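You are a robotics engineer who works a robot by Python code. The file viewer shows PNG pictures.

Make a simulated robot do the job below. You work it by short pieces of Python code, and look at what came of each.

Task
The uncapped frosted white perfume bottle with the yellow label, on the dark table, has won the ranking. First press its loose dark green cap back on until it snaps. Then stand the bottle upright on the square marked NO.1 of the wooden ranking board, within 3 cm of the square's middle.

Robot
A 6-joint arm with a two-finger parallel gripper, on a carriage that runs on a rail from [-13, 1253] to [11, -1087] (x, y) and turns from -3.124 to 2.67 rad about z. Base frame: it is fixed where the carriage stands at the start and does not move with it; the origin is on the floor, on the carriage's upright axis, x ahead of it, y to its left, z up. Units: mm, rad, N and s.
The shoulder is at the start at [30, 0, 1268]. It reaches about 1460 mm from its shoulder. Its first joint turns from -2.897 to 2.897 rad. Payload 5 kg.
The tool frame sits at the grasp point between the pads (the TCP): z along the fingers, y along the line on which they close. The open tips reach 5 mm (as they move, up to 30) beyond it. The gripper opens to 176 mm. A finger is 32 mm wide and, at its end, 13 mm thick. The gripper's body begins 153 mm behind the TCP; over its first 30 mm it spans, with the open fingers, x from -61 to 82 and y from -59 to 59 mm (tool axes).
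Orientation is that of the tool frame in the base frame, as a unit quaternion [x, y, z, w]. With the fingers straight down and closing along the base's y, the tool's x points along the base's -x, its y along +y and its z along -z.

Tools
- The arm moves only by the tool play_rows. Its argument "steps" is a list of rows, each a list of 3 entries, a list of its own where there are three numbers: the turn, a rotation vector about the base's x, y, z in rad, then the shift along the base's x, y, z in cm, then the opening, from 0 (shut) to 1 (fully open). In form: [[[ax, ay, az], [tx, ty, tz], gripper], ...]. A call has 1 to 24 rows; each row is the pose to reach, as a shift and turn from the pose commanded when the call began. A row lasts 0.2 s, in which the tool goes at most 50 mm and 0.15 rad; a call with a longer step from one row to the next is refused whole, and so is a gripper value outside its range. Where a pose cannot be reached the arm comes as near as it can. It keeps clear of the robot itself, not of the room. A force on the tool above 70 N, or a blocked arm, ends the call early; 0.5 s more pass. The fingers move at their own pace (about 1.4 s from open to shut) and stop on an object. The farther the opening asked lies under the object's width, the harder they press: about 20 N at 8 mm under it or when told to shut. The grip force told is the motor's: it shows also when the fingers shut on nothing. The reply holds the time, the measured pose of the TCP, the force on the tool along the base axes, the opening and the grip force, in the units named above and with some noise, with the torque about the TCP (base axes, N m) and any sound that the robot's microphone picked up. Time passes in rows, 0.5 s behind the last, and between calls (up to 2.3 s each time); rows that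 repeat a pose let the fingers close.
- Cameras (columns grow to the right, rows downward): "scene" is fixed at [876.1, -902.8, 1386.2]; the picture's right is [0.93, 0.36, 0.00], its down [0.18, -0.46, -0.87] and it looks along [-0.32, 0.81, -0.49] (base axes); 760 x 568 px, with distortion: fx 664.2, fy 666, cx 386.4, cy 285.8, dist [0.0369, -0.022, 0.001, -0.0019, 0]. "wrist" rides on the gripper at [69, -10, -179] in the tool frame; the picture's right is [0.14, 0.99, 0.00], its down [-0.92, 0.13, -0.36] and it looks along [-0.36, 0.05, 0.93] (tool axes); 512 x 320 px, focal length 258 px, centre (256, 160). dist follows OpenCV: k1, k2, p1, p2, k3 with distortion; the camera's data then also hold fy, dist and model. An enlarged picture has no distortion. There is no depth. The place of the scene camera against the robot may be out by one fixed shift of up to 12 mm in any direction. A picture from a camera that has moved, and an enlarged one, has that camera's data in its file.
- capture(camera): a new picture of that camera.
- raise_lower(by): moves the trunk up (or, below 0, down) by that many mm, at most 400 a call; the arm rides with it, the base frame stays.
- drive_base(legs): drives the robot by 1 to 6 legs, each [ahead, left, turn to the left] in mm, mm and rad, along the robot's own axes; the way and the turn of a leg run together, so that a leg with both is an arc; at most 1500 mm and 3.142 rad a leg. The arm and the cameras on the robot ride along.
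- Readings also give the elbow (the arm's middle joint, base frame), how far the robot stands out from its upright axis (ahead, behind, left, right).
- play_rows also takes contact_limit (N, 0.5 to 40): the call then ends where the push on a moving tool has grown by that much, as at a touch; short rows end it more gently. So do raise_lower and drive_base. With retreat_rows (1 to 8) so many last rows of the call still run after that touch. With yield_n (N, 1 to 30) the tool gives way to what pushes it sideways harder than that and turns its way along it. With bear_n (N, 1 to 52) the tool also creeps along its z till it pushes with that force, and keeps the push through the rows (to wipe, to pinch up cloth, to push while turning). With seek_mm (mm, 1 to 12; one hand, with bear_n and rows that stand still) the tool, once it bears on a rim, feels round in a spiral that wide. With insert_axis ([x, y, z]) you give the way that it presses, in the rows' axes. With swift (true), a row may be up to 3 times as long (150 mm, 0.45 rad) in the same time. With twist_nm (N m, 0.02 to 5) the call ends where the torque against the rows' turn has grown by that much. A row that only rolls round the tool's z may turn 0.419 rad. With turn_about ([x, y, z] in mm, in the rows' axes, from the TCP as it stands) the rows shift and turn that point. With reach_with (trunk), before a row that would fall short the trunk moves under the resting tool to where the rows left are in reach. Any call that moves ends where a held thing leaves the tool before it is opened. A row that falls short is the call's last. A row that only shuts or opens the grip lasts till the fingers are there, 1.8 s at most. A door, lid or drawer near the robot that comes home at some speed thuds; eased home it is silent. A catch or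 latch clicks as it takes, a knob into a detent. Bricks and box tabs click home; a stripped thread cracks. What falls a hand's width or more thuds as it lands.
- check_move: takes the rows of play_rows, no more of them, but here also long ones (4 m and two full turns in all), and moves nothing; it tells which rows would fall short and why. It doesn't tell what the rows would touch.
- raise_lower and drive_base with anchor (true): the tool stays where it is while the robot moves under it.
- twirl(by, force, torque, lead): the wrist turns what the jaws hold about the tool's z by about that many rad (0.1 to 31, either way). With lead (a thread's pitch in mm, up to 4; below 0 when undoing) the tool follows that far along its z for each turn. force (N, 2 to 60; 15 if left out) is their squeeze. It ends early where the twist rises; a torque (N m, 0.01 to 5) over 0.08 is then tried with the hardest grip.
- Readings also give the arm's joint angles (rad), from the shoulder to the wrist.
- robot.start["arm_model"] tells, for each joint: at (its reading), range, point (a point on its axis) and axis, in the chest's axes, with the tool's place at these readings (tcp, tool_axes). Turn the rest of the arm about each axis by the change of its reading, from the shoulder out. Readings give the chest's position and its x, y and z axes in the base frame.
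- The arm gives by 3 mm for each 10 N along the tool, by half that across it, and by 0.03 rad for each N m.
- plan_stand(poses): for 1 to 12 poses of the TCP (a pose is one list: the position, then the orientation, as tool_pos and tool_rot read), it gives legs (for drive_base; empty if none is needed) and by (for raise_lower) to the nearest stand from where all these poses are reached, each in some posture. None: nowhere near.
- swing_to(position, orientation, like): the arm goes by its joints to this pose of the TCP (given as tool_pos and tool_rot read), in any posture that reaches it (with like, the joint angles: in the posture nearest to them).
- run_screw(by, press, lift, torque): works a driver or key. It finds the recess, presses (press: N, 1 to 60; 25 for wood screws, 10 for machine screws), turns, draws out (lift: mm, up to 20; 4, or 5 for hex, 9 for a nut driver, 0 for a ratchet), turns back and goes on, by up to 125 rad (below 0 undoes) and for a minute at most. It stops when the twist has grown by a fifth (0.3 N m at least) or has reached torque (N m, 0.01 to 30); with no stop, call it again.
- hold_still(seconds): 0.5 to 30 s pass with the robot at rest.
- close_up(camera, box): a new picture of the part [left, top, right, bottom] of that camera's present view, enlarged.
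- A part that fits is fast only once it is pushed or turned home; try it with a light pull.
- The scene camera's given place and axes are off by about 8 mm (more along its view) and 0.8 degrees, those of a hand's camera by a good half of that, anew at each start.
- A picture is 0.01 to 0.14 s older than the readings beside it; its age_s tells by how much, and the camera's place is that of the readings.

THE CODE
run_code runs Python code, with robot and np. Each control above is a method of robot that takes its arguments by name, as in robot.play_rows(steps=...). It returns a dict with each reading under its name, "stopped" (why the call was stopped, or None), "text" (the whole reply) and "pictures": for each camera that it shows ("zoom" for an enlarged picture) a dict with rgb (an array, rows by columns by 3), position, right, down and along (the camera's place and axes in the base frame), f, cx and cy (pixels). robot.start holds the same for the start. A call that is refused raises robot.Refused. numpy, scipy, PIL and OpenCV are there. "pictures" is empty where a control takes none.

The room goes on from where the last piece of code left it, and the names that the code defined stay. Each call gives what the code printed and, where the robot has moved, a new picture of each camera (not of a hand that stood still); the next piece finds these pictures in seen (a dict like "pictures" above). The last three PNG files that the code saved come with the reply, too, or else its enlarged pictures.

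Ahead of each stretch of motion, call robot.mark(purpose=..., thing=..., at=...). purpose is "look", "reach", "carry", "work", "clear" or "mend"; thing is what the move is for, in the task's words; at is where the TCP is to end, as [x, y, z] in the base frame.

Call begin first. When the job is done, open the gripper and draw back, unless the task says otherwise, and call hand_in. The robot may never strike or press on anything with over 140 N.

Request:
begin()

```text
The code runs in /workdir/runs/start0.
time_s: 0.0
tool_pos: [418.4, -527.9, 1018.8]
tool_rot: [0.0, 1.0, -0.001, -0.001]
force: [0.2, 0.2, -0.3]
torque: [-0.01, -0.03, 0.02]
gripper_width: 176.0
grasp_force: 0.1
joint angles: [0.937, 0.637, 0.0, 2.087, 0.0, 0.417, -0.937]
elbow: [279.2, -338.9, 1765.4]
trunk travel left (down, up): [-235.0, 115.0]
robot x, y, heading: [0.8, 0.4, -0.003]
stands out: [487.0, 247.0, 1484.0, 1318.0]
chest position: [0.8, -0.8, 1267.1]
chest axes: [[1.0, 0.0, 0.0], [0.0, 1.0, 0.0], [0.0, 0.0, 1.0]]
at 0 s; pictures: scene, wrist
```

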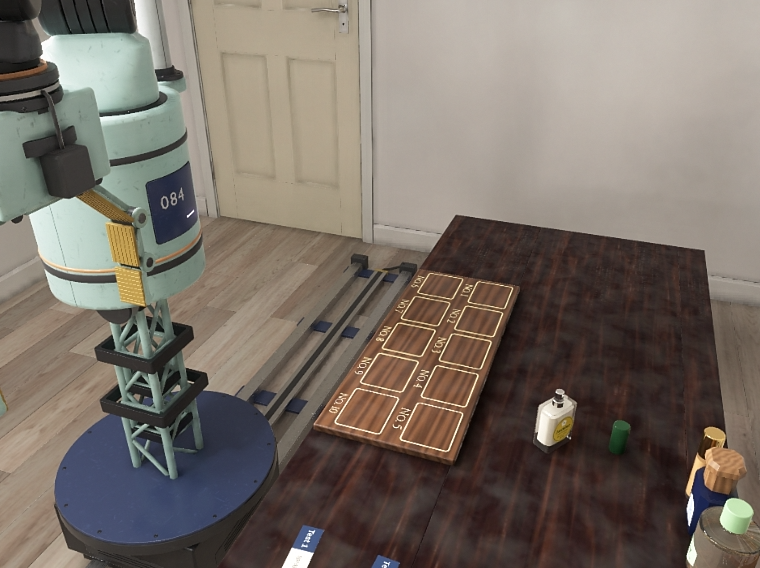

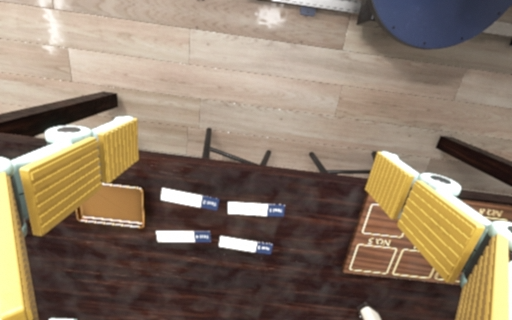

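```python
import json
print(robot.start.keys())
print(robot.start['arm_model'])
for k,v in robot.start['pictures'].items():
    print(k,{a:b for a,b in v.items() if a!='rgb'})
from PIL import Image
r=robot.close_up(camera='scene', box=[520,370,650,467])
z=r['pictures']['zoom']; print({a:b for a,b in z.items() if a!='rgb'}, z['rgb'].shape)
Image.fromarray(z['rgb']).save('z1.png'); Z1=z
r=robot.close_up(camera='scene', box=[390,250,550,370])
z=r['pictures']['zoom']; Z2=z
Image.fromarray(z['rgb']).save('z2.png')
```

```text
dict_keys(['stopped', 'text', 'time_s', 'tool_pos', 'tool_rot', 'force', 'torque', 'gripper_width', 'grasp_force', 'joint angles', 'elbow', 'trunk travel left (down, up)', 'robot x, y, heading', 'stands out', 'chest position', 'chest axes', 'pictures', 'arm_model'])
{'at': [0.93672, 0.6367, 0.0, 2.08689, -0.00035, 0.41661, -0.93654], 'range': [[-2.86234, 2.86234], [-1.46608, 2.05949], [0.0, 0.0], [0.03491, 2.56563], [-2.86234, 2.86234], [-2.00713, 2.00713], [-3.00197, 3.00197]], 'point': [[30.0, 0.0, -178.0], [30.0, 0.0, 0.0], [98.6, -93.4, 156.7], [280.2, -340.3, 495.5], [340.8, -422.7, 376.2], [417.7, -527.3, 83.9], [417.7, -527.4, 13.9]], 'axis': [[0.0, 0.0, -1.0], [0.8057, 0.5924, 0.0], [0.0, 0.0, 0.0], [0.8057, 0.5924, 0.0], [0.2404, -0.3269, -0.914], [0.8055, 0.5927, -0.0002], [0.0006, -0.0011, -1.0]], 'slides': [False, False, False, False, False, False, False], 'tcp': [417.9, -527.6, -249.1], 'tool_axes': [[-1.0, -0.0001, -0.0006], [-0.0001, 1.0, -0.0011], [0.0006, -0.0011, -1.0]]}
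scene {'position': array([ 876.1, -902.8, 1386.2]), 'right': array([0.9312, 0.3644, 0.    ]), 'down': array([ 0.1783, -0.4556, -0.8721]), 'along': array([-0.3178,  0.8121, -0.4893]), 'f': 664.2, 'cx': 386.4, 'cy': 285.8, 'fy': 666.0, 'dist': array([ 0.0369, -0.022 ,  0.001 , -0.0019,  0.    ]), 'model': 'radial', 'age_s': 0.075}
wrist {'position': array([ 349.2, -538.5, 1198.4]), 'right': array([-1.393e-01,  9.903e-01, -1.000e-04]), 'down': array([0.9229, 0.1299, 0.3625]), 'along': array([ 0.359 ,  0.0504, -0.932 ]), 'f': 258.3, 'cx': 256.0, 'cy': 160.0, 'age_s': 0.037}
{'position': array([ 876.1, -902.8, 1386.2]), 'right': array([0.9312, 0.3644, 0.    ]), 'down': array([ 0.1783, -0.4556, -0.8721]), 'along': array([-0.3178,  0.8121, -0.4893]), 'f': 3901.9, 'cx': -782.9, 'cy': -489.9, 'age_s': 0.075} (568, 760, 3)
at 0 s; pictures: z1.png, z2.png
```

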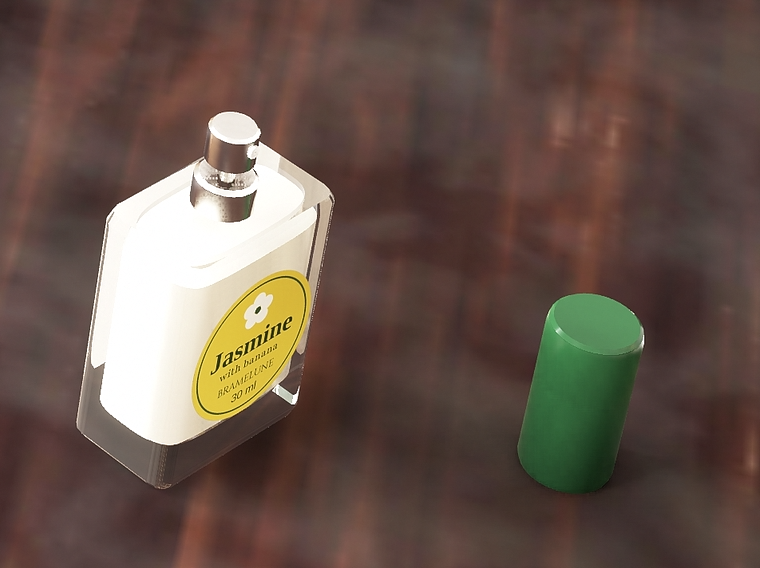

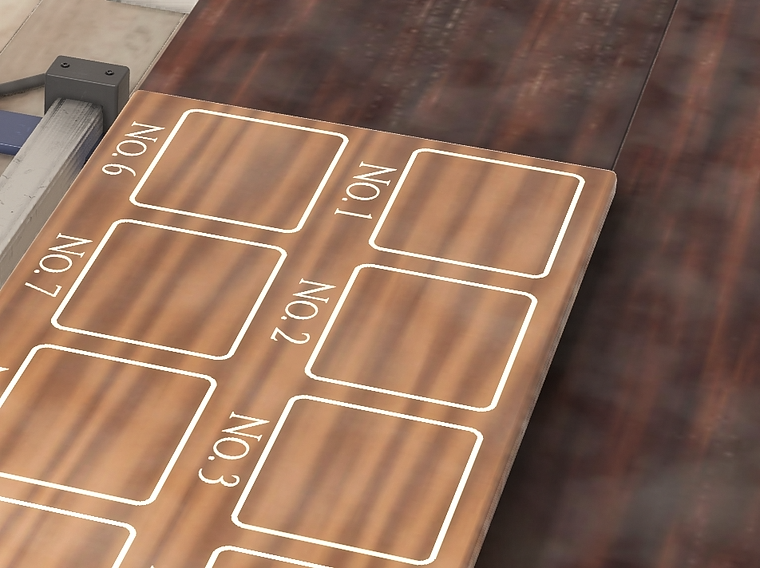

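```python
r=robot.close_up(camera='wrist', box=[320,190,480,320])
z=r['pictures']['zoom']; W1=z; print({a:b for a,b in z.items() if a!='rgb'}, z['rgb'].shape)
Image.fromarray(z['rgb']).save('w1.png')
r=robot.close_up(camera='scene', box=[290,340,500,497])
z=r['pictures']['zoom']; Z3=z
Image.fromarray(z['rgb']).save('z3.png')
r=robot.close_up(camera='wrist', box=[150,170,310,270])
z=r['pictures']['zoom']; W2=z
Image.fromarray(z['rgb']).save('w2.png')
```

```text
{'position': array([ 349.2, -538.5, 1198.4]), 'right': array([-1.393e-01,  9.903e-01, -1.000e-04]), 'down': array([0.9229, 0.1299, 0.3625]), 'along': array([ 0.359 ,  0.0504, -0.932 ]), 'f': 635.9, 'cx': -98.5, 'cy': -73.8, 'age_s': 0.037} (320, 512, 3)
at 0 s; pictures: w1.png, z3.png, w2.png
```

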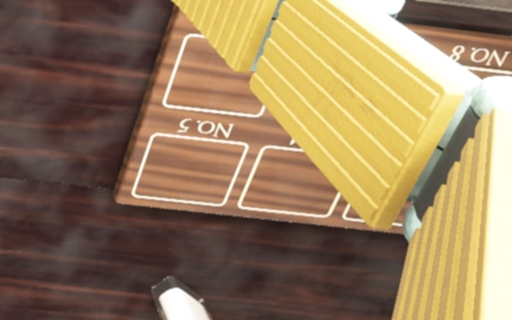

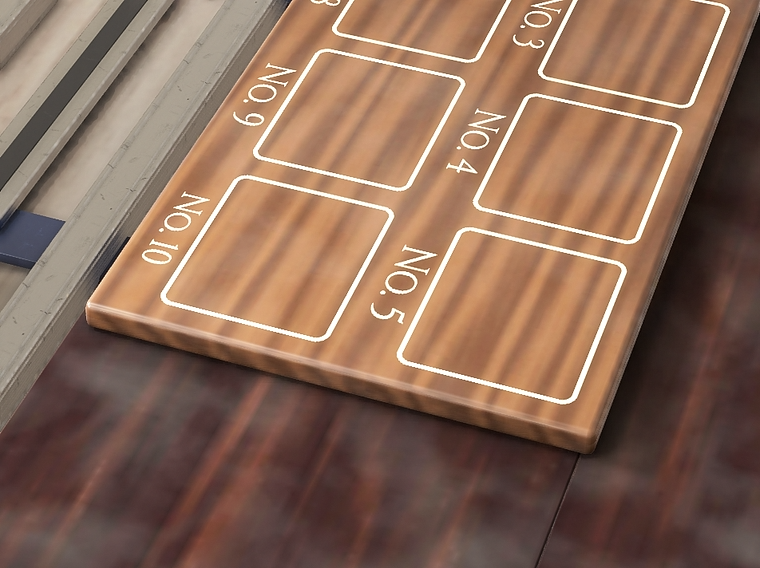

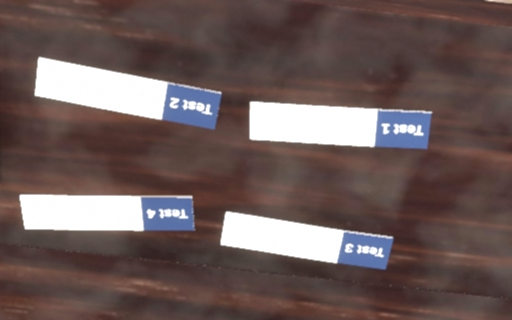

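```python
import cv2
def ray(c,u,v):
    if 'dist' in c:
        K=np.array([[c['f'],0,c['cx']],[0,c['fy'],c['cy']],[0,0,1]])
        x,y=cv2.undistortPoints(np.array([[[u,v]]],float),K,np.array(c['dist']))[0,0]
    else:
        x=(u-c['cx'])/c['f'];y=(v-c['cy'])/c['f']
    d=np.array(c['along'])+x*np.array(c['right'])+y*np.array(c['down'])
    return np.array(c['position'],float),d/np.linalg.norm(d)
def tri(*rs):
    A=np.zeros((3,3));b=np.zeros(3)
    for o,d in rs:
        M=np.eye(3)-np.outer(d,d);A+=M;b+=M@o
    p=np.linalg.solve(A,b)
    return p,[np.linalg.norm(np.cross(p-o,d)) for o,d in rs]
def onz(c,u,v,z):
    o,d=ray(c,u,v);return o+d*(z-o[2])/d[2]
def proj(c,p):
    q=np.array(p)-c['position']
    return np.array([c['cx']+c['f']*(q@c['right'])/(q@c['along']),c['cy']+c['f']*(q@c['down'])/(q@c['along'])])
np.set_printoptions(precision=2,suppress=True)
S=robot.start['pictures']['scene']
for a,b in [((394,361),(151,132)),((573,407),(131,196)),((630,262),(224,206)),((463,223),(250,142)),((156,301),(162,104)),((591,437),(115,202)),((635,246),(329,217))]:
    print(tri(ray(Z3,*a),ray(W1,*b)))
print(tri(ray(S,303,525),ray(W2,432,111)))
print(tri(ray(S,324,530),ray(W2,428,149)))
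print(tri(ray(S,378,555),ray(W2,393,236)))
print(tri(ray(Z1,78,428),ray(W1,151,288)))
```

```text
(array([ 652.98, -294.15,  792.26]), [np.float64(4.18406602017534), np.float64(4.184066020175456)])
(array([ 718.88, -292.03,  791.38]), [np.float64(3.9768515340507493), np.float64(3.9768515340507493)])
(array([ 717.31, -213.15,  793.2 ]), [np.float64(4.49300915955292), np.float64(4.49300915955277)])
(array([ 651.34, -213.52,  792.64]), [np.float64(4.398777960287891), np.float64(4.398777960287997)])
(array([ 585.96, -333.17,  841.4 ]), [np.float64(5.695834104609273), np.float64(5.695834104609252)])
(array([ 728.42, -302.5 ,  789.94]), [np.float64(4.131197213847654), np.float64(4.131197213847646)])
(array([ 710.09, -143.26,  777.03]), [np.float64(22.101304585256567), np.float64(22.101304585256504)])
(array([ 594.27, -447.  ,  778.07]), [np.float64(2.798484485329907), np.float64(2.7984844853299062)])
(array([ 619.89, -444.95,  778.62]), [np.float64(2.6302961781674234), np.float64(2.6302961781674625)])
(array([ 688.13, -453.83,  776.9 ]), [np.float64(3.8955294959829976), np.float64(3.8955294959830438)])
(array([ 815.31, -246.68,  796.92]), [np.float64(6.974559316302091), np.float64(6.9745593163021)])
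at 0 s; pictures: none, as the robot has not moved
```

```python
for zt in (778,):
    cb=onz(Z1,566,461,zt); print('cap base',cb)
    o,d=ray(Z1,596,322); print('cap top',tri((o,d),(cb,np.array([0,0,1.]))))
    print('cap dia', 98/3901.9*((cb-o)@Z1['along']))
    c=[onz(Z1,*p,zt) for p in [(76,430),(160,492),(300,407)]]
    print(c, np.linalg.norm(c[0]-c[1]),np.linalg.norm(c[2]-c[1]), np.degrees(np.arctan2(*(c[2]-c[1])[1::-1])),np.degrees(np.arctan2(*(c[1]-c[0])[1::-1])))
    m=(c[0]+c[2])/2;print(m)
    for p in [(234,126),(224,182),(221,207)]:
        print(tri(ray(Z1,*p),(m,np.array([0,0,1.]))))
    print([onz(Z2,*p,791) for p in [(416,146),(587,174),(546,281),(367,249),(479,211)]])
    print([onz(S,*p,778) for p in [(457,215),(704,250),(688,495),(690,530)]])
r=robot.close_up(camera='scene', box=[600,410,760,568])
Image.fromarray(r['pictures']['zoom']['rgb']).save('z4.png');Z4=r['pictures']['zoom']
r=robot.close_up(camera='scene', box=[525,380,595,432])
Image.fromarray(r['pictures']['zoom']['rgb']).save('z5.png');Z5=r['pictures']['zoom']
r=robot.close_up(camera='scene', box=[0,80,330,430])
Image.fromarray(r['pictures']['zoom']['rgb']).save('z6.png');Z6=r['pictures']['zoom']
```

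```text
cap base [ 917.32 -186.09  778.  ]
cap top (array([ 917.2 , -186.09,  817.99]), [np.float64(0.1212801836559588), np.float64(0.12128018365608156)])
cap dia 21.76370888130713
[array([ 814.15, -215.83,  778.  ]), array([ 834.99, -228.74,  778.  ]), array([ 859.89, -189.9 ,  778.  ])] 24.51995639963759 46.14270152970715 57.33636670909901 -31.774878843912816
[ 837.02 -202.86  778.  ]
(array([ 836.88, -202.87,  860.76]), [np.float64(0.1426495272351966), np.float64(0.14264952723530064)])
(array([ 836.77, -202.88,  845.44]), [np.float64(0.24727444633592338), np.float64(0.24727444633610687)])
(array([ 836.88, -202.87,  838.59]), [np.float64(0.14321613892586407), np.float64(0.1432161389256309)])
[array([640.19, 164.17, 791.  ]), array([707.04, 166.39, 791.  ]), array([709.72,  82.53, 791.  ]), array([643.27,  80.89, 791.  ]), array([675.1, 123.4, 791. ])]
[array([511.49, 476.3 , 778.  ]), array([1035.43,  485.53,  778.  ]), array([1002.18, -235.59,  778.  ]), array([1003.93, -290.03,  778.  ])]
at 0 s; pictures: z4.png, z5.png, z6.png
```

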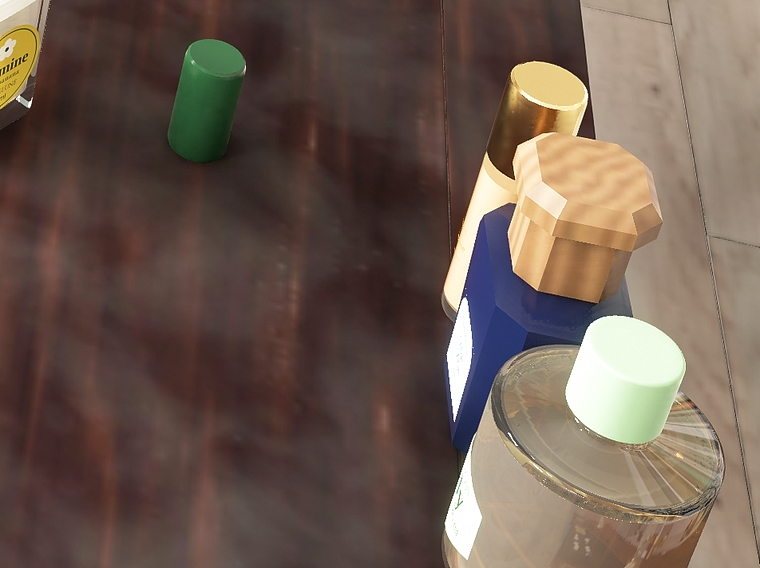

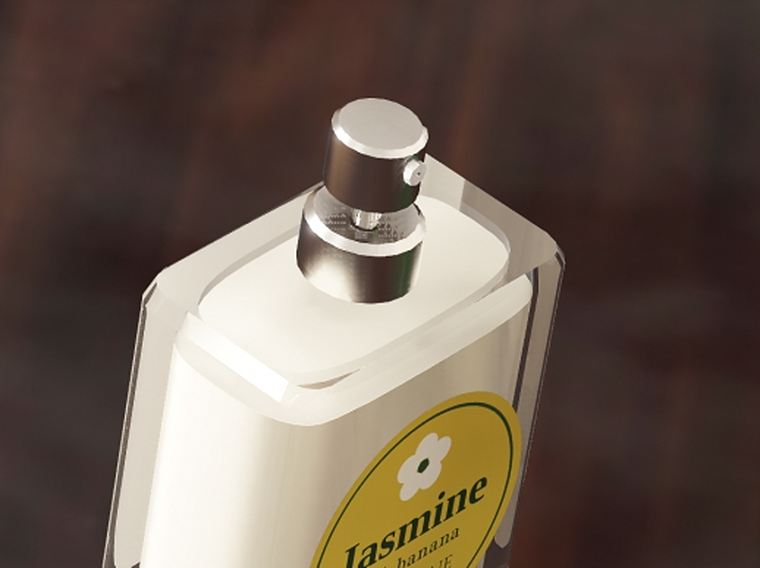

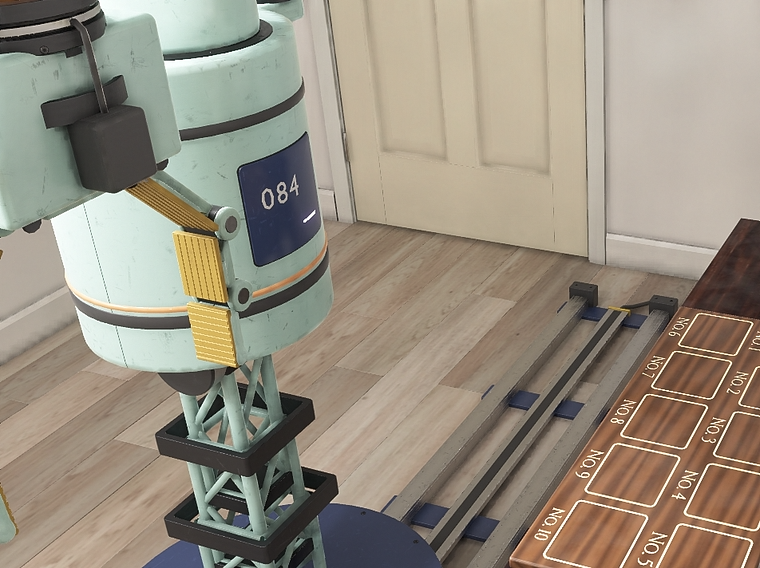

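```python
from scipy.spatial.transform import Rotation as R
def brief(r):
    print({k:r[k] for k in r if k in('stopped','time_s','tool_pos','tool_rot','force','torque','gripper_width','grasp_force')})
def ease(t): return t*t*(3-2*t)
def rows_line(d,rv,g0,g1,n,arc=0):
    out=[]
    for i in range(1,n+1):
        s=ease(i/n)
        p=np.array(d,float)*s; p[2]+=arc*4*s*(1-s)
        out.append([list(map(float,np.array(rv)*s)),list(map(float,p/10)),float(g0+(g1-g0)*min(1,i/(0.8*n)))])
    return out
P0=np.array(robot.start['tool_pos'])
tgt=np.array([915,-186,915.])
rows=rows_line(tgt-P0,[0,0,np.radians(-32.5)],1,60/176,22,arc=25)
c=robot.check_move(steps=rows);print(c['text'])
```

```text
every row is in reach
at 0 s; pictures: scene, wrist
```

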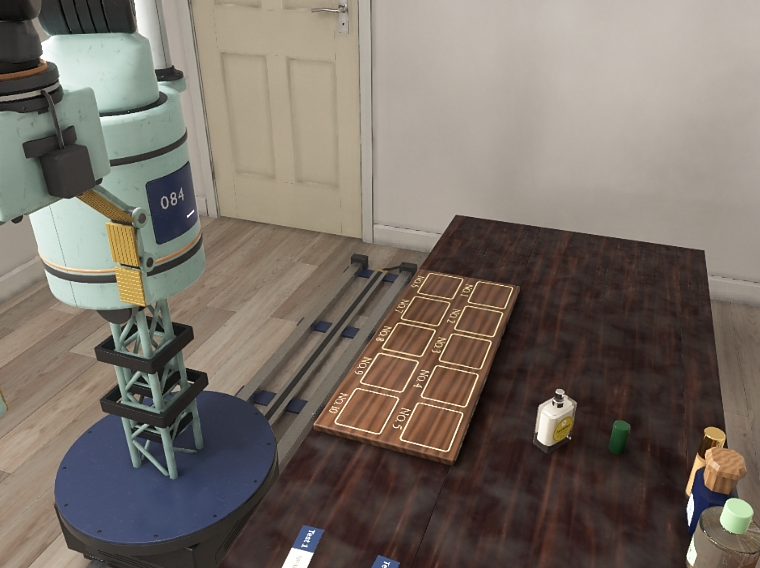

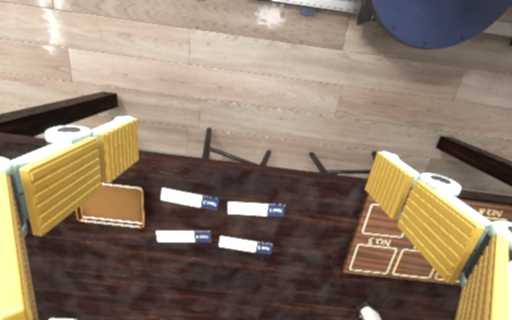

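```python
robot.mark(purpose='reach',thing='dark green cap',at=[915,-186,828])
r=robot.play_rows(steps=rows);brief(r);print(r['text'])
CMD=tgt.copy();RA=r
def cu(cam,box,name):
    r=robot.close_up(camera=cam,box=box);z=r['pictures']['zoom'];Image.fromarray(z['rgb']).save(name);return z
```

```text
{'stopped': None, 'time_s': 4.9, 'tool_pos': [916.9, -186.6, 913.8], 'tool_rot': [0.279, 0.96, -0.005, 0.0], 'force': [0.1, -0.6, -0.6], 'torque': [0.02, 0.04, -0.01], 'gripper_width': 60.6, 'grasp_force': 0.0}
time_s: 4.9
tool_pos: [916.9, -186.6, 913.8]
tool_rot: [0.279, 0.96, -0.005, 0.0]
force: [0.1, -0.6, -0.6]
torque: [0.02, 0.04, -0.01]
gripper_width: 60.6
grasp_force: 0.0
joint angles: [0.206, 1.0, 0.0, 1.45, -0.01, 0.693, 0.367]
elbow: [588.0, -118.4, 1584.7]
joints allow a turn about the tool's z of: [2.618, -3.316]
trunk travel left (down, up): [-235.0, 115.0]
robot x, y, heading: [0.8, 0.4, -0.003]
stands out: [981.0, 247.0, 1484.0, 1318.0]
chest position: [0.9, -0.8, 1267.1]
chest axes: [[1.0, 0.0, -0.0001], [0.0, 1.0, 0.0], [0.0001, 0.0, 1.0]]
at 5 s; pictures: scene, wrist
```

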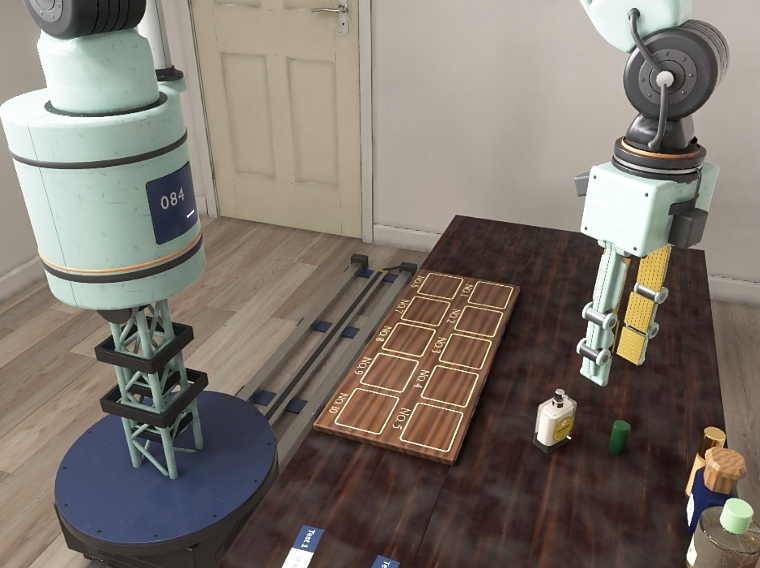

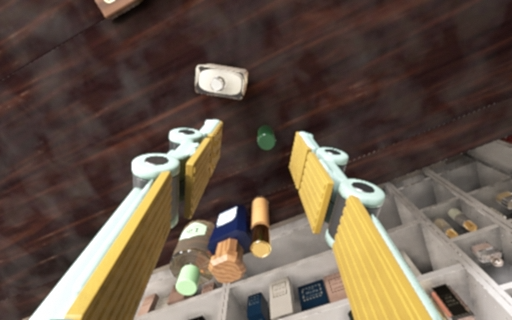

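```python
A_s=cu('scene',[540,335,710,462],'a1.png')
A_w=cu('wrist',[190,100,326,185],'a2.png')
A_wb=cu('wrist',[180,56,264,108],'a3.png')
for z in (A_s,A_w,A_wb): print({a:b for a,b in z.items() if a!='rgb'})
def up(z,name,k=2): Image.fromarray(z['rgb']).resize((z['rgb'].shape[1]*k,z['rgb'].shape[0]*k),Image.BICUBIC).save(name)
up(A_w,'a2.png');up(A_wb,'a3.png')
```

```text
{'position': array([ 876.1, -902.8, 1386.2]), 'right': array([0.93, 0.36, 0.  ]), 'down': array([ 0.18, -0.46, -0.87]), 'along': array([-0.32,  0.81, -0.49]), 'f': 2987.2, 'cx': -688.7, 'cy': -218.8, 'age_s': 0.092}
{'position': array([ 852.2, -158.6, 1093.2]), 'right': array([ 0.41,  0.91, -0.01]), 'down': array([ 0.85, -0.38,  0.36]), 'along': array([ 0.33, -0.16, -0.93]), 'f': 972.5, 'cx': 248.5, 'cy': 225.9, 'age_s': 0.053}
{'position': array([ 852.2, -158.6, 1093.2]), 'right': array([ 0.41,  0.91, -0.01]), 'down': array([ 0.85, -0.38,  0.36]), 'along': array([ 0.33, -0.16, -0.93]), 'f': 1574.5, 'cx': 463.2, 'cy': 635.4, 'age_s': 0.053}
at 5 s; pictures: a1.png, a2.png, a3.png
```

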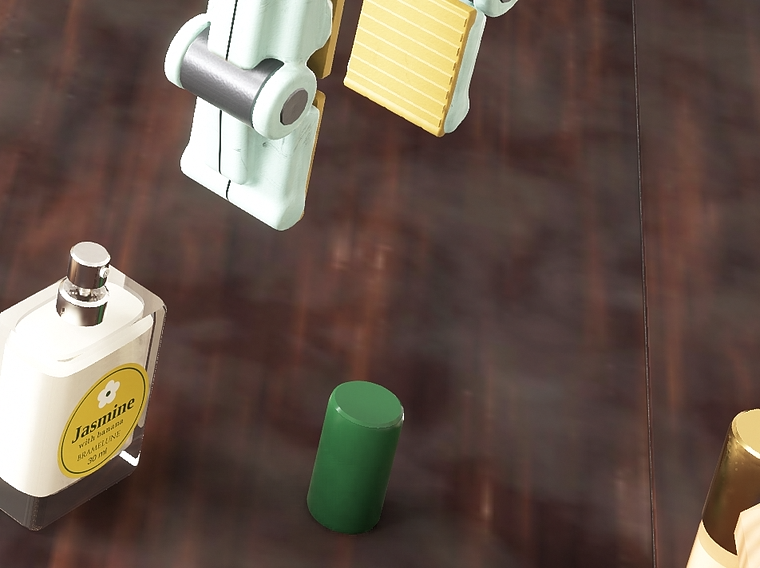

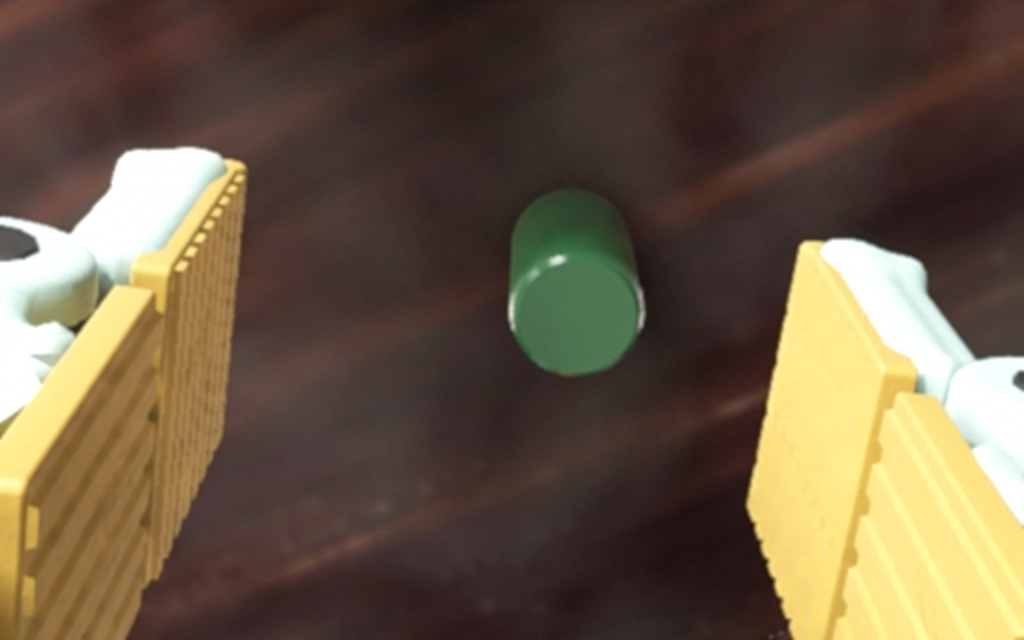

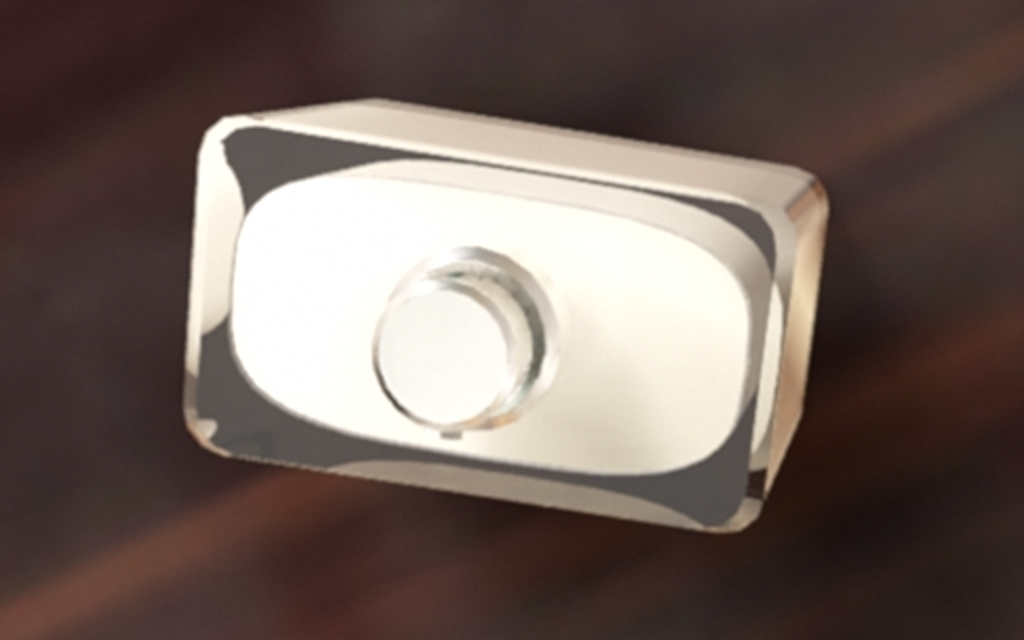

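```python
np.set_printoptions(precision=3,suppress=True)
def r2(c,u,v): return ray(c,u/2,v/2)
Rt=R.from_quat(RA['tool_rot']).as_matrix();Pt=np.array(RA['tool_pos'])
print(Rt)
def tool(p): return Rt.T@(p-Pt)
print('cam in tool',tool(A_w['position']))
cap=tri(ray(A_s,367,404),r2(A_w,576,315));print('cap',cap,tool(cap[0]))
spr=tri(ray(A_s,90,254),r2(A_wb,445,357));print('spr',spr,tool(spr[0]))
for a,b in [((343,85),(801,241)),((441,137),(747,508)),((304,214),(222,440))]:
    t=tri(ray(A_s,*a),r2(A_w,*b));print(t,tool(t[0]))
# wrist only: tip corners on pad planes
for b,y in [((801,241),30.3),((747,508),30.3),((246,165),-30.3),((222,440),-30.3)]:
    o,d=r2(A_w,*b);o=tool(o);d=Rt.T@d
    print(o+d*(y-o[1])/d[1], o+d*(25-o[2])/d[2])
for a,y in [((343,85),30.3),((441,137),30.3),((304,214),-30.3)]:
    o,d=ray(A_s,*a);o=tool(o);d=Rt.T@d
    print('scene',o+d*(y-o[1])/d[1])
dep=(cap[0]-A_w['position'])@A_w['along'];print('cap dia',136/2/A_w['f']*dep)
c=[onz(A_wb,u/2,v/2,spr[0][2]-22) for u,v in [(235,457),(715,532),(184,405),(198,150)]];print(c, np.degrees(np.arctan2(*(c[1]-c[0])[1::-1])))
```

```text
[[-0.844  0.536 -0.003]
 [ 0.536  0.844 -0.01 ]
 [-0.003 -0.01  -1.   ]]
cam in tool [  69.128  -12.763 -179.479]
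cap (array([ 924.843, -185.708,  820.457]), [np.float64(8.130746491050393), np.float64(8.130746491050225)]) [-5.967  5.907 93.307]
spr (array([ 846.465, -200.541,  859.089]), [np.float64(9.740521649144117), np.float64(9.740521649144359)]) [ 52.145 -48.994  55.038]
(array([ 902.111, -154.505,  904.396]), [np.float64(8.110070415424147), np.float64(8.110070415423998)]) [29.713 19.259  9.137]
(array([ 927.733, -169.968,  904.427]), [np.float64(6.90961167643429), np.float64(6.909611676434532)]) [-0.205 19.936  9.183]
(array([ 897.801, -216.931,  901.98 ]), [np.float64(8.197526022362203), np.float64(8.197526022362089)]) [ -0.099 -35.728  12.164]
[16.94 30.3  35.83] [19.565 28.134 25.   ]
[-16.436  30.3    35.962] [-12.082  28.109  25.   ]
[ 24.286 -30.3     5.801] [ 19.64  -32.117  25.   ]
[ -5.184 -30.3     7.846] [-11.989 -31.906  25.   ]
scene [45.161 30.3   23.587]
scene [12.47  30.3   22.828]
scene [ 12.367 -30.3    22.711]
cap dia 19.731694222964453
[array([ 856.45 , -222.599,  837.089]), array([ 877.483, -190.439,  837.089]), array([ 851.272, -224.321,  837.089]), array([ 835.121, -214.003,  837.089])] 56.814838468219776
at 5 s; pictures: none, as the robot has not moved
```

```python
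A_w3=cu('wrist',[150,200,310,300],'b1.png');up(A_w3,'b1.png')
A_w4=cu('wrist',[80,0,164,52],'b2.png');up(A_w4,'b2.png')
A_s2=cu('scene',[560,305,690,402],'b3.png')
```

```text
at 5 s; pictures: b1.png, b2.png, b3.png
```

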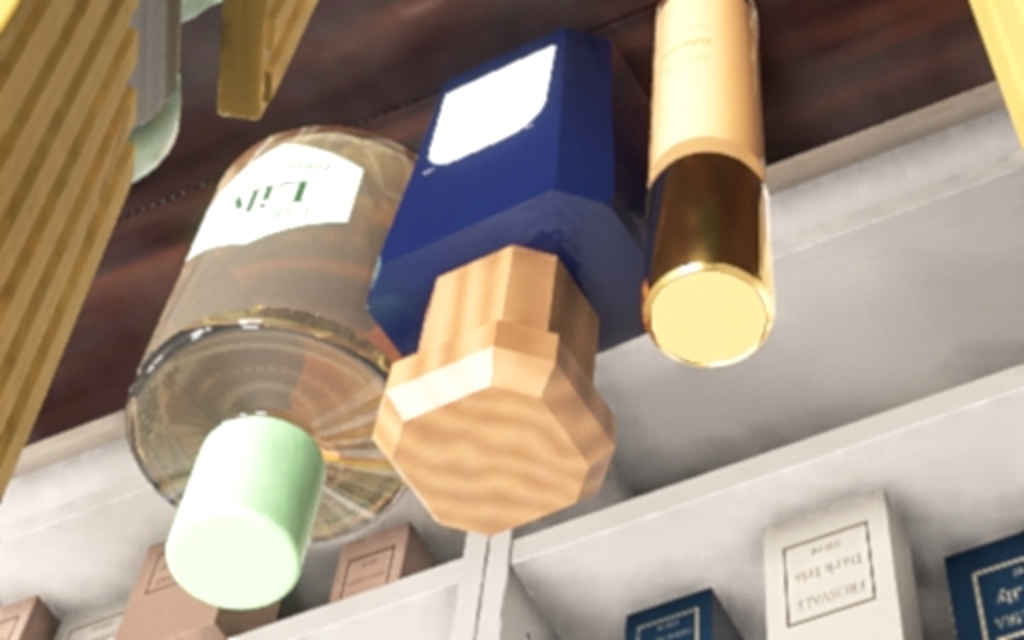

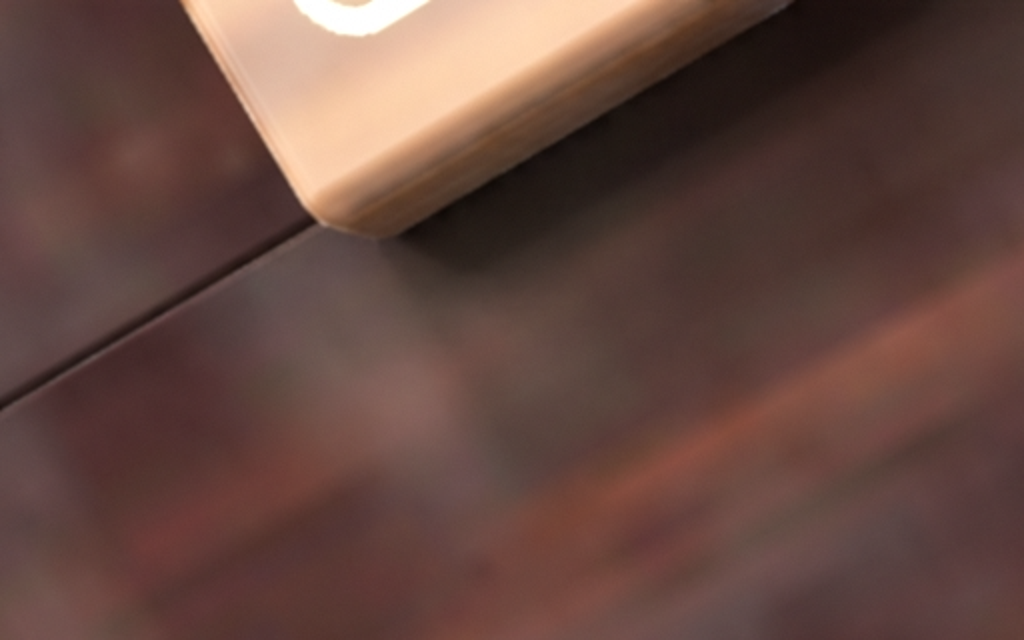

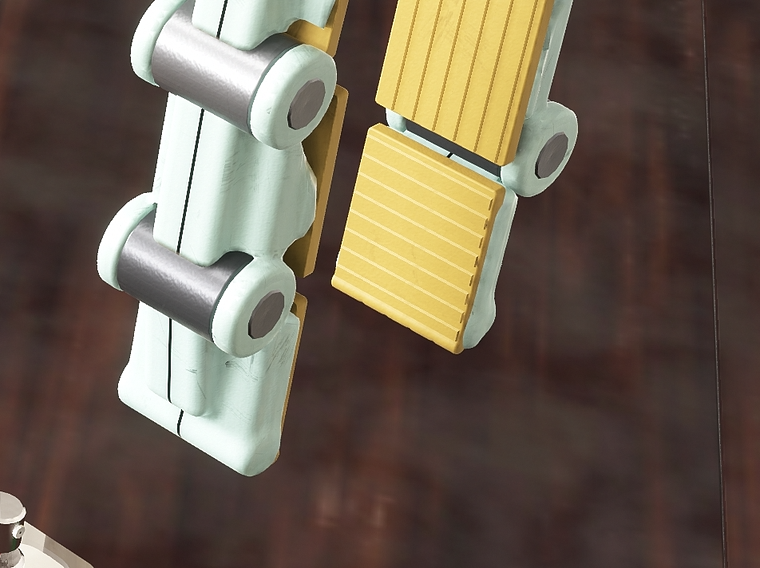

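```python
from scipy.optimize import least_squares
def CR(c):
    M=np.array([c['right'],c['down'],c['along']]).T;u,_,vt=np.linalg.svd(M);return u@vt
W0=robot.start['pictures']['wrist']
T0=np.array(robot.start['arm_model']['tool_axes']).T
u,_,vt=np.linalg.svd(T0);T0=u@vt
Rtc=T0.T@CR(W0); ptc=T0.T@(W0['position']-P0);print(Rtc,ptc)
def toolpose(w):
    Rt=CR(w)@Rtc.T;return Rt,w['position']-Rt@ptc
print(toolpose(A_w))
def isw(c): return abs(c['position'][1]+902.8)>0.5
def corr(c,x):
    k=x[6:12] if isw(c) else x[0:6]
    M=CR(c);M2=M@R.from_rotvec(k[3:]/1000).as_matrix()
    d=dict(c);d['position']=c['position']+M@k[:3];d['right'],d['down'],d['along']=M2.T
    return d
h=lambda c,u,v:(c,u/2,v/2)
OBS={
 'cap':[(A_s,367,404),(Z1,596,322),h(A_w,576,315)],
 'spr':[(A_s,90,254),(Z5,380,125),h(A_wb,445,357)],
 'gold':[(Z4,549,84),h(A_w3,708,317)],
 'lily':[(Z4,635,348),h(A_w3,234,560)],
 'wood':[(Z4,591,172),h(A_w3,492,459)],
 'bc':[(Z3,591,454),h(A_w4,375,238)],
 'c5':[(Z3,571,402),h(A_w4,345,24),(W1,134,195)],
 'q1':[(Z3,394,361),(W1,151,132)],'q3':[(Z3,630,262),(W1,224,206)],'q4':[(Z3,463,223),(W1,250,142)],
 'q5':[(Z3,685,123),(W1,329,217)],'q6':[(Z3,635,246),(W1,237,207)],
 't1':[(S,303,525),(W2,432,111)],'t2':[(S,324,530),(W2,428,149)],'t3':[(S,378,555),(W2,393,236)],
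}
# finger obs: cam,u,v,toolpose cam,(sx,y), which z
FO=[(A_s2,331,286,A_w,1,30.3,0),(A_s2,457,355,A_w,-1,30.3,0),(A_s2,279,457,A_w,-1,-30.3,0),
    (*h(A_w,801,241),A_w,1,30.3,0),(*h(A_w,747,508),A_w,-1,30.3,0),(*h(A_w,246,163),A_w,1,-30.3,0),(*h(A_w,222,440),A_w,-1,-30.3,0),
    (A_s2,369,126,A_w,1,30.3,1),(A_s2,497,191,A_w,-1,30.3,1),(*h(A_w,884,376),A_w,1,30.3,1),(*h(A_w,168,270),A_w,1,-30.3,1)]
def angres(c,u,v,p,x):
    cc=corr(c,x);o,d=ray(cc,u,v);q=p-o;e=q-d*(q@d);dist=np.linalg.norm(q)
    sig=np.hypot(0.25,dist*(1.0/c['f']))
    return [e@cc['right']/sig,e@cc['down']/sig]
def fit():
    names=list(OBS)
    def f(x):
        res=list(x[:3]/[8,8,12])+list(x[3:6]/10)+list(x[6:9]/[3,3,4])+list(x[9:12]/6)+[(x[14]-16)/0.5]
        P={n:x[15+3*i:18+3*i] for i,n in enumerate(names)}
        for n in names:
            for c,u,v in OBS[n]: res+=angres(c,u,v,P[n],x)
        for c,u,v,w,sx,y,k in FO:
            Rt,pt=toolpose(w);res+=angres(c,u,v,pt+Rt@np.array([sx*x[14],y,x[12+k]]),x)
        for n in ['q1','q3','q4','q5','q6']: res.append((P[n][2]-P['c5'][2])/0.2)
        for n in ['t1','t2','t3']: res.append((P[n][2]-P['bc'][2]-0.5)/0.7)
        return np.array(res)
    x0=np.r_[np.zeros(12),27,-15,16,np.concatenate([tri(*[ray(*o) for o in OBS[n]])[0] for n in names])]
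    s=least_squares(f,x0);sd=np.sqrt(np.diag(np.linalg.inv(s.jac.T@s.jac)))
    print('cost',s.cost,len(s.fun),np.abs(s.fun).max());print(s.x[:15]);print(sd[:15])
    P={n:s.x[15+3*i:18+3*i] for i,n in enumerate(names)}
    for i,n in enumerate(names):print(n,P[n],sd[15+3*i:18+3*i])
    return s.x,P
X,PP=fit()
```

```text
[[ 0.139 -0.923 -0.358]
 [ 0.99   0.129  0.051]
 [-0.001 -0.362  0.932]] [  69.093  -10.791 -179.63 ]
(array([[-0.844,  0.537, -0.003],
       [ 0.537,  0.844, -0.007],
       [-0.001, -0.007, -1.   ]]), array([ 915.793, -187.808,  913.589]))
cost 33.15794389774629 109 3.923842399929074
[ -0.236   5.109 -13.443  -8.945  18.986  -0.681   1.308   1.359   0.591
 -10.526  -6.05   -2.448  23.922 -18.29   15.886]
[3.586 4.073 2.741 3.482 4.102 2.403 0.581 1.345 3.293 2.752 2.693 1.892
 3.612 3.592 0.121]
cap [ 941.916 -188.485  805.625] [0.338 0.501 3.738]
spr [ 859.554 -203.916  848.253] [0.316 0.37  3.629]
gold [1035.472 -237.997  865.146] [0.497 0.451 3.688]
lily [1053.368 -343.662  862.895] [0.578 0.621 3.7  ]
wood [1043.637 -283.21   871.276] [0.525 0.503 3.677]
bc [ 748.541 -295.624  763.797] [0.714 0.733 3.642]
c5 [ 737.218 -283.591  774.817] [0.729 0.693 3.654]
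q1 [ 670.785 -286.92   774.826] [0.933 0.991 3.657]
q3 [ 737.647 -202.45   774.844] [0.816 1.061 3.66 ]
q4 [ 669.887 -203.249  774.787] [0.945 1.125 3.659]
q5 [ 736.694 -108.414  774.827] [0.916 1.324 3.661]
q6 [ 736.957 -192.207  774.823] [0.824 1.084 3.66 ]
t1 [ 608.698 -446.671  763.866] [1.14  0.941 3.674]
t2 [ 635.433 -444.386  764.082] [1.174 0.94  3.677]
t3 [ 705.059 -454.657  763.978] [1.27  0.933 3.689]
at 5 s; pictures: none, as the robot has not moved
```

```python
Zc=corr(Z1,X)
print('cap bottom',tri(ray(Zc,565,461),(PP['cap'],np.array([0,0,1.]))))
Z5c=corr(Z5,X)
for p in [(380,125),(374,181),(364,222),(356,266)]: print(p,tri(ray(Z5c,*p),(PP['spr'],np.array([0,0,1.]))))
tgt=np.array([941.5,-187.5,811.])
d=tgt-CMD;n=10;rows=[]
for i in range(1,n+1):
    s=ease(i/n);sl=ease(min(1,i/7))
    rows.append([[0,0,0],[d[0]*sl/10,d[1]*sl/10,d[2]*s/10],(60-18*s)/176])
robot.mark(purpose='reach',thing='dark green cap',at=list(tgt))
r=robot.play_rows(steps=rows);brief(r);CMD=tgt.copy();RB=r
B_s=cu('scene',[555,375,685,472],'a1.png')
B_w=cu('wrist',[200,110,326,189],'a2.png');up(B_w,'a2.png');print(toolpose(B_w))
```

```text
cap bottom (array([ 942.215, -188.511,  764.835]), [np.float64(0.299178118272388), np.float64(0.299178118272405)])
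(380, 125) (array([ 859.445, -203.919,  848.401]), [np.float64(0.10909329493501649), np.float64(0.10909329493538714)])
(374, 181) (array([ 859.664, -203.912,  840.092]), [np.float64(0.11045234044154208), np.float64(0.11045234044152667)])
(364, 222) (array([ 859.51 , -203.917,  833.786]), [np.float64(0.04391270369205476), np.float64(0.043912703692227655)])
(356, 266) (array([ 859.498, -203.917,  827.052]), [np.float64(0.05604246778012333), np.float64(0.056042467780365354)])
{'stopped': None, 'time_s': 7.3, 'tool_pos': [941.0, -188.6, 810.4], 'tool_rot': [0.279, 0.96, 0.0, 0.001], 'force': [0.8, 0.8, -0.9], 'torque': [-0.03, 0.02, 0.03], 'gripper_width': 42.4, 'grasp_force': 0.1}
(array([[-0.844,  0.536,  0.001],
       [ 0.536,  0.844, -0.003],
       [-0.002, -0.002, -1.   ]]), array([ 942.663, -189.218,  808.801]))
at 7 s; pictures: scene, wrist, a1.png, a2.png
```

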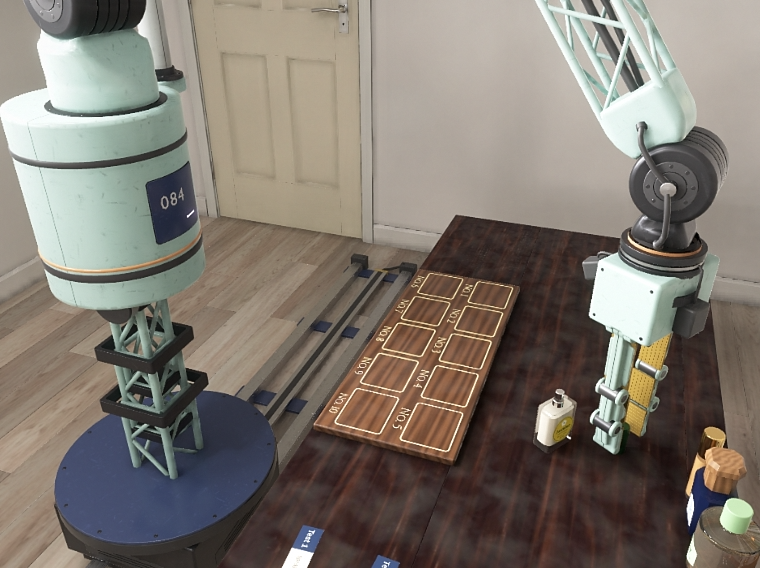

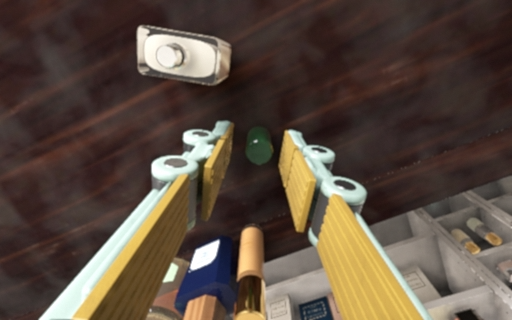

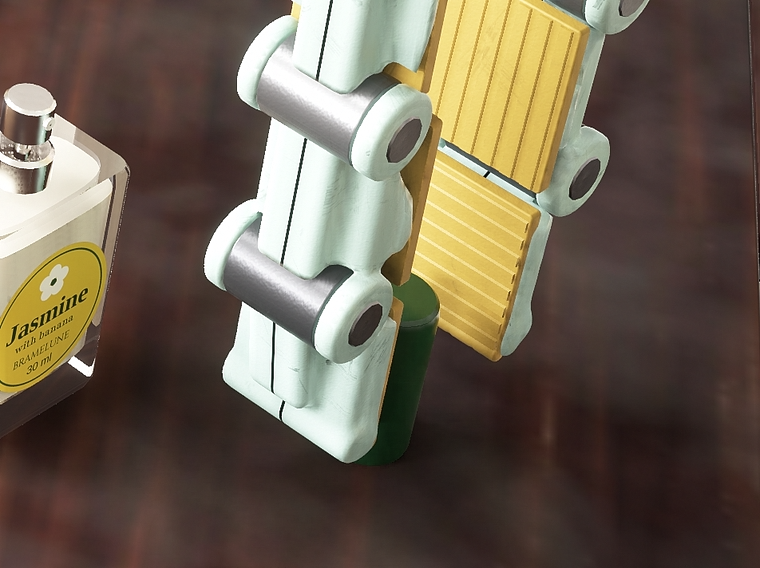

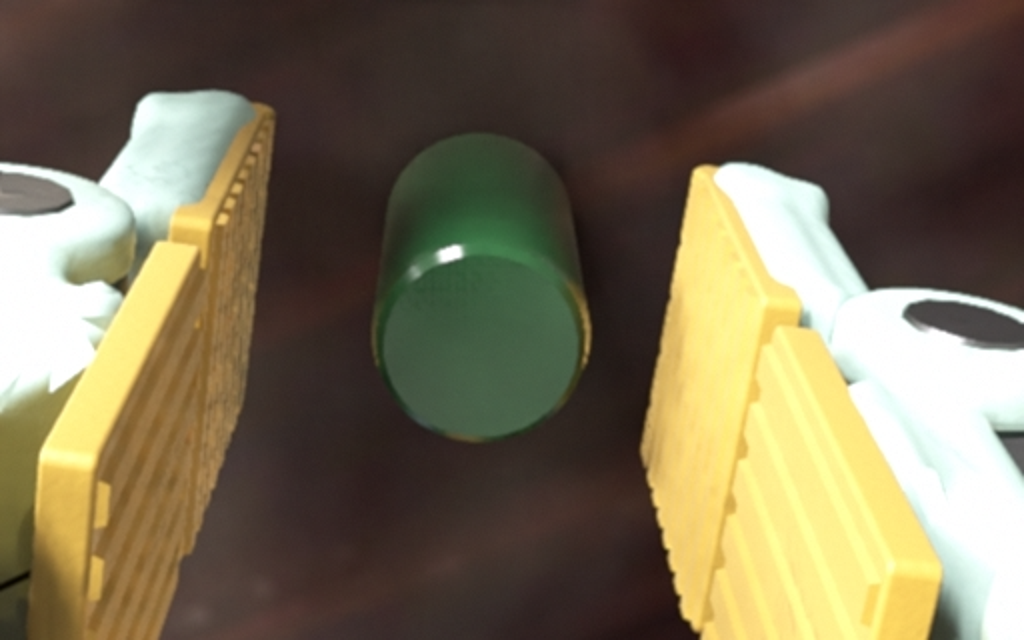

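```python
B_wb=cu('wrist',[128,24,236,91],'a3.png');up(B_wb,'a3.png');print(toolpose(B_wb))
Rt,pt=toolpose(B_w)
p=onz(corr(B_w,X),482/2,341/2,PP['cap'][2]-0.5);print(p,Rt.T@(p-pt))
print('dia',219/2/B_w['f']*((p-corr(B_w,X)['position'])@B_w['along']), 136/2/A_w['f']*((p-corr(A_w,X)['position'])@A_w['along']))
for i in range(4):
    r=robot.capture(camera='wrist');print(toolpose(r['pictures']['wrist'])[1],r.get('tool_pos'))
print(r['text'])
```

```text
(array([[-0.844,  0.536,  0.001],
       [ 0.536,  0.844, -0.003],
       [-0.002, -0.002, -1.   ]]), array([ 942.663, -189.218,  808.801]))
[ 942.056 -187.039  805.125] [1.689 1.52  3.669]
dia 20.412940197303993 21.097997441694446
[ 942.663 -189.218  808.801] None
[ 942.663 -189.218  808.801] None
[ 942.663 -189.218  808.801] None
[ 942.663 -189.218  808.801] None
taken
at 7 s; pictures: a3.png
```

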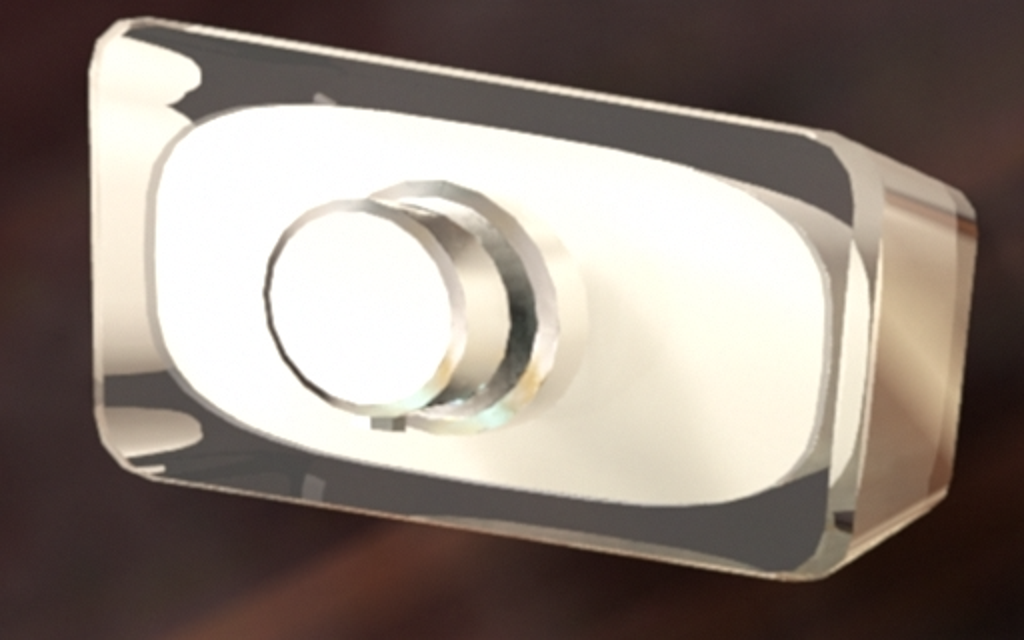

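```python
print(tri(ray(corr(B_wb,X),362/2,306/2),ray(corr(A_wb,X),445/2,357/2),ray(corr(Z5,X),380,125)))
G=0.04
r=robot.play_rows(steps=[[[0,0,0],[0,0,0],G]]);brief(r);RG=r
if 15<r['gripper_width']<24:
    tgt=np.array([860.3,-204.0,903.])
    d=tgt-CMD;n=14;rows=[]
    for i in range(1,n+1):
        s=ease(min(1,i/10));sl=ease(max(0,(i-3)/11))
        rows.append([[0,0,0],[d[0]*sl/10,d[1]*sl/10,(d[2]*s+6*4*sl*(1-sl))/10],G])
    robot.mark(purpose='carry',thing='dark green cap',at=list(tgt))
    r=robot.play_rows(steps=rows);brief(r);CMD=tgt.copy();RC=r
    C_s=cu('scene',[500,340,626,434],'a1.png')
    C_w=cu('wrist',[216,105,301,158],'a2.png');up(C_w,'a2.png');print(toolpose(C_w))
```

```text
(array([ 860.113, -203.283,  847.654]), [np.float64(1.1508374870316778), np.float64(0.7294506872827191), np.float64(0.8271970501109875)])
{'stopped': None, 'time_s': 8.1, 'tool_pos': [941.0, -188.5, 810.4], 'tool_rot': [0.279, 0.96, 0.0, 0.001], 'force': [-0.2, 0.0, 0.5], 'torque': [0.02, 0.0, -0.01], 'gripper_width': 20.4, 'grasp_force': 19.6}
{'stopped': None, 'time_s': 11.1, 'tool_pos': [858.0, -203.0, 902.5], 'tool_rot': [0.279, 0.96, -0.001, -0.002], 'force': [0.5, -0.1, 0.6], 'torque': [0.01, -0.05, 0.02], 'gripper_width': 20.4, 'grasp_force': 19.7}
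(array([[-0.845,  0.535, -0.002],
       [ 0.535,  0.845, -0.003],
       [-0.   , -0.004, -1.   ]]), array([ 861.914, -203.089,  901.552]))
at 11 s; pictures: scene, wrist, a1.png, a2.png
```

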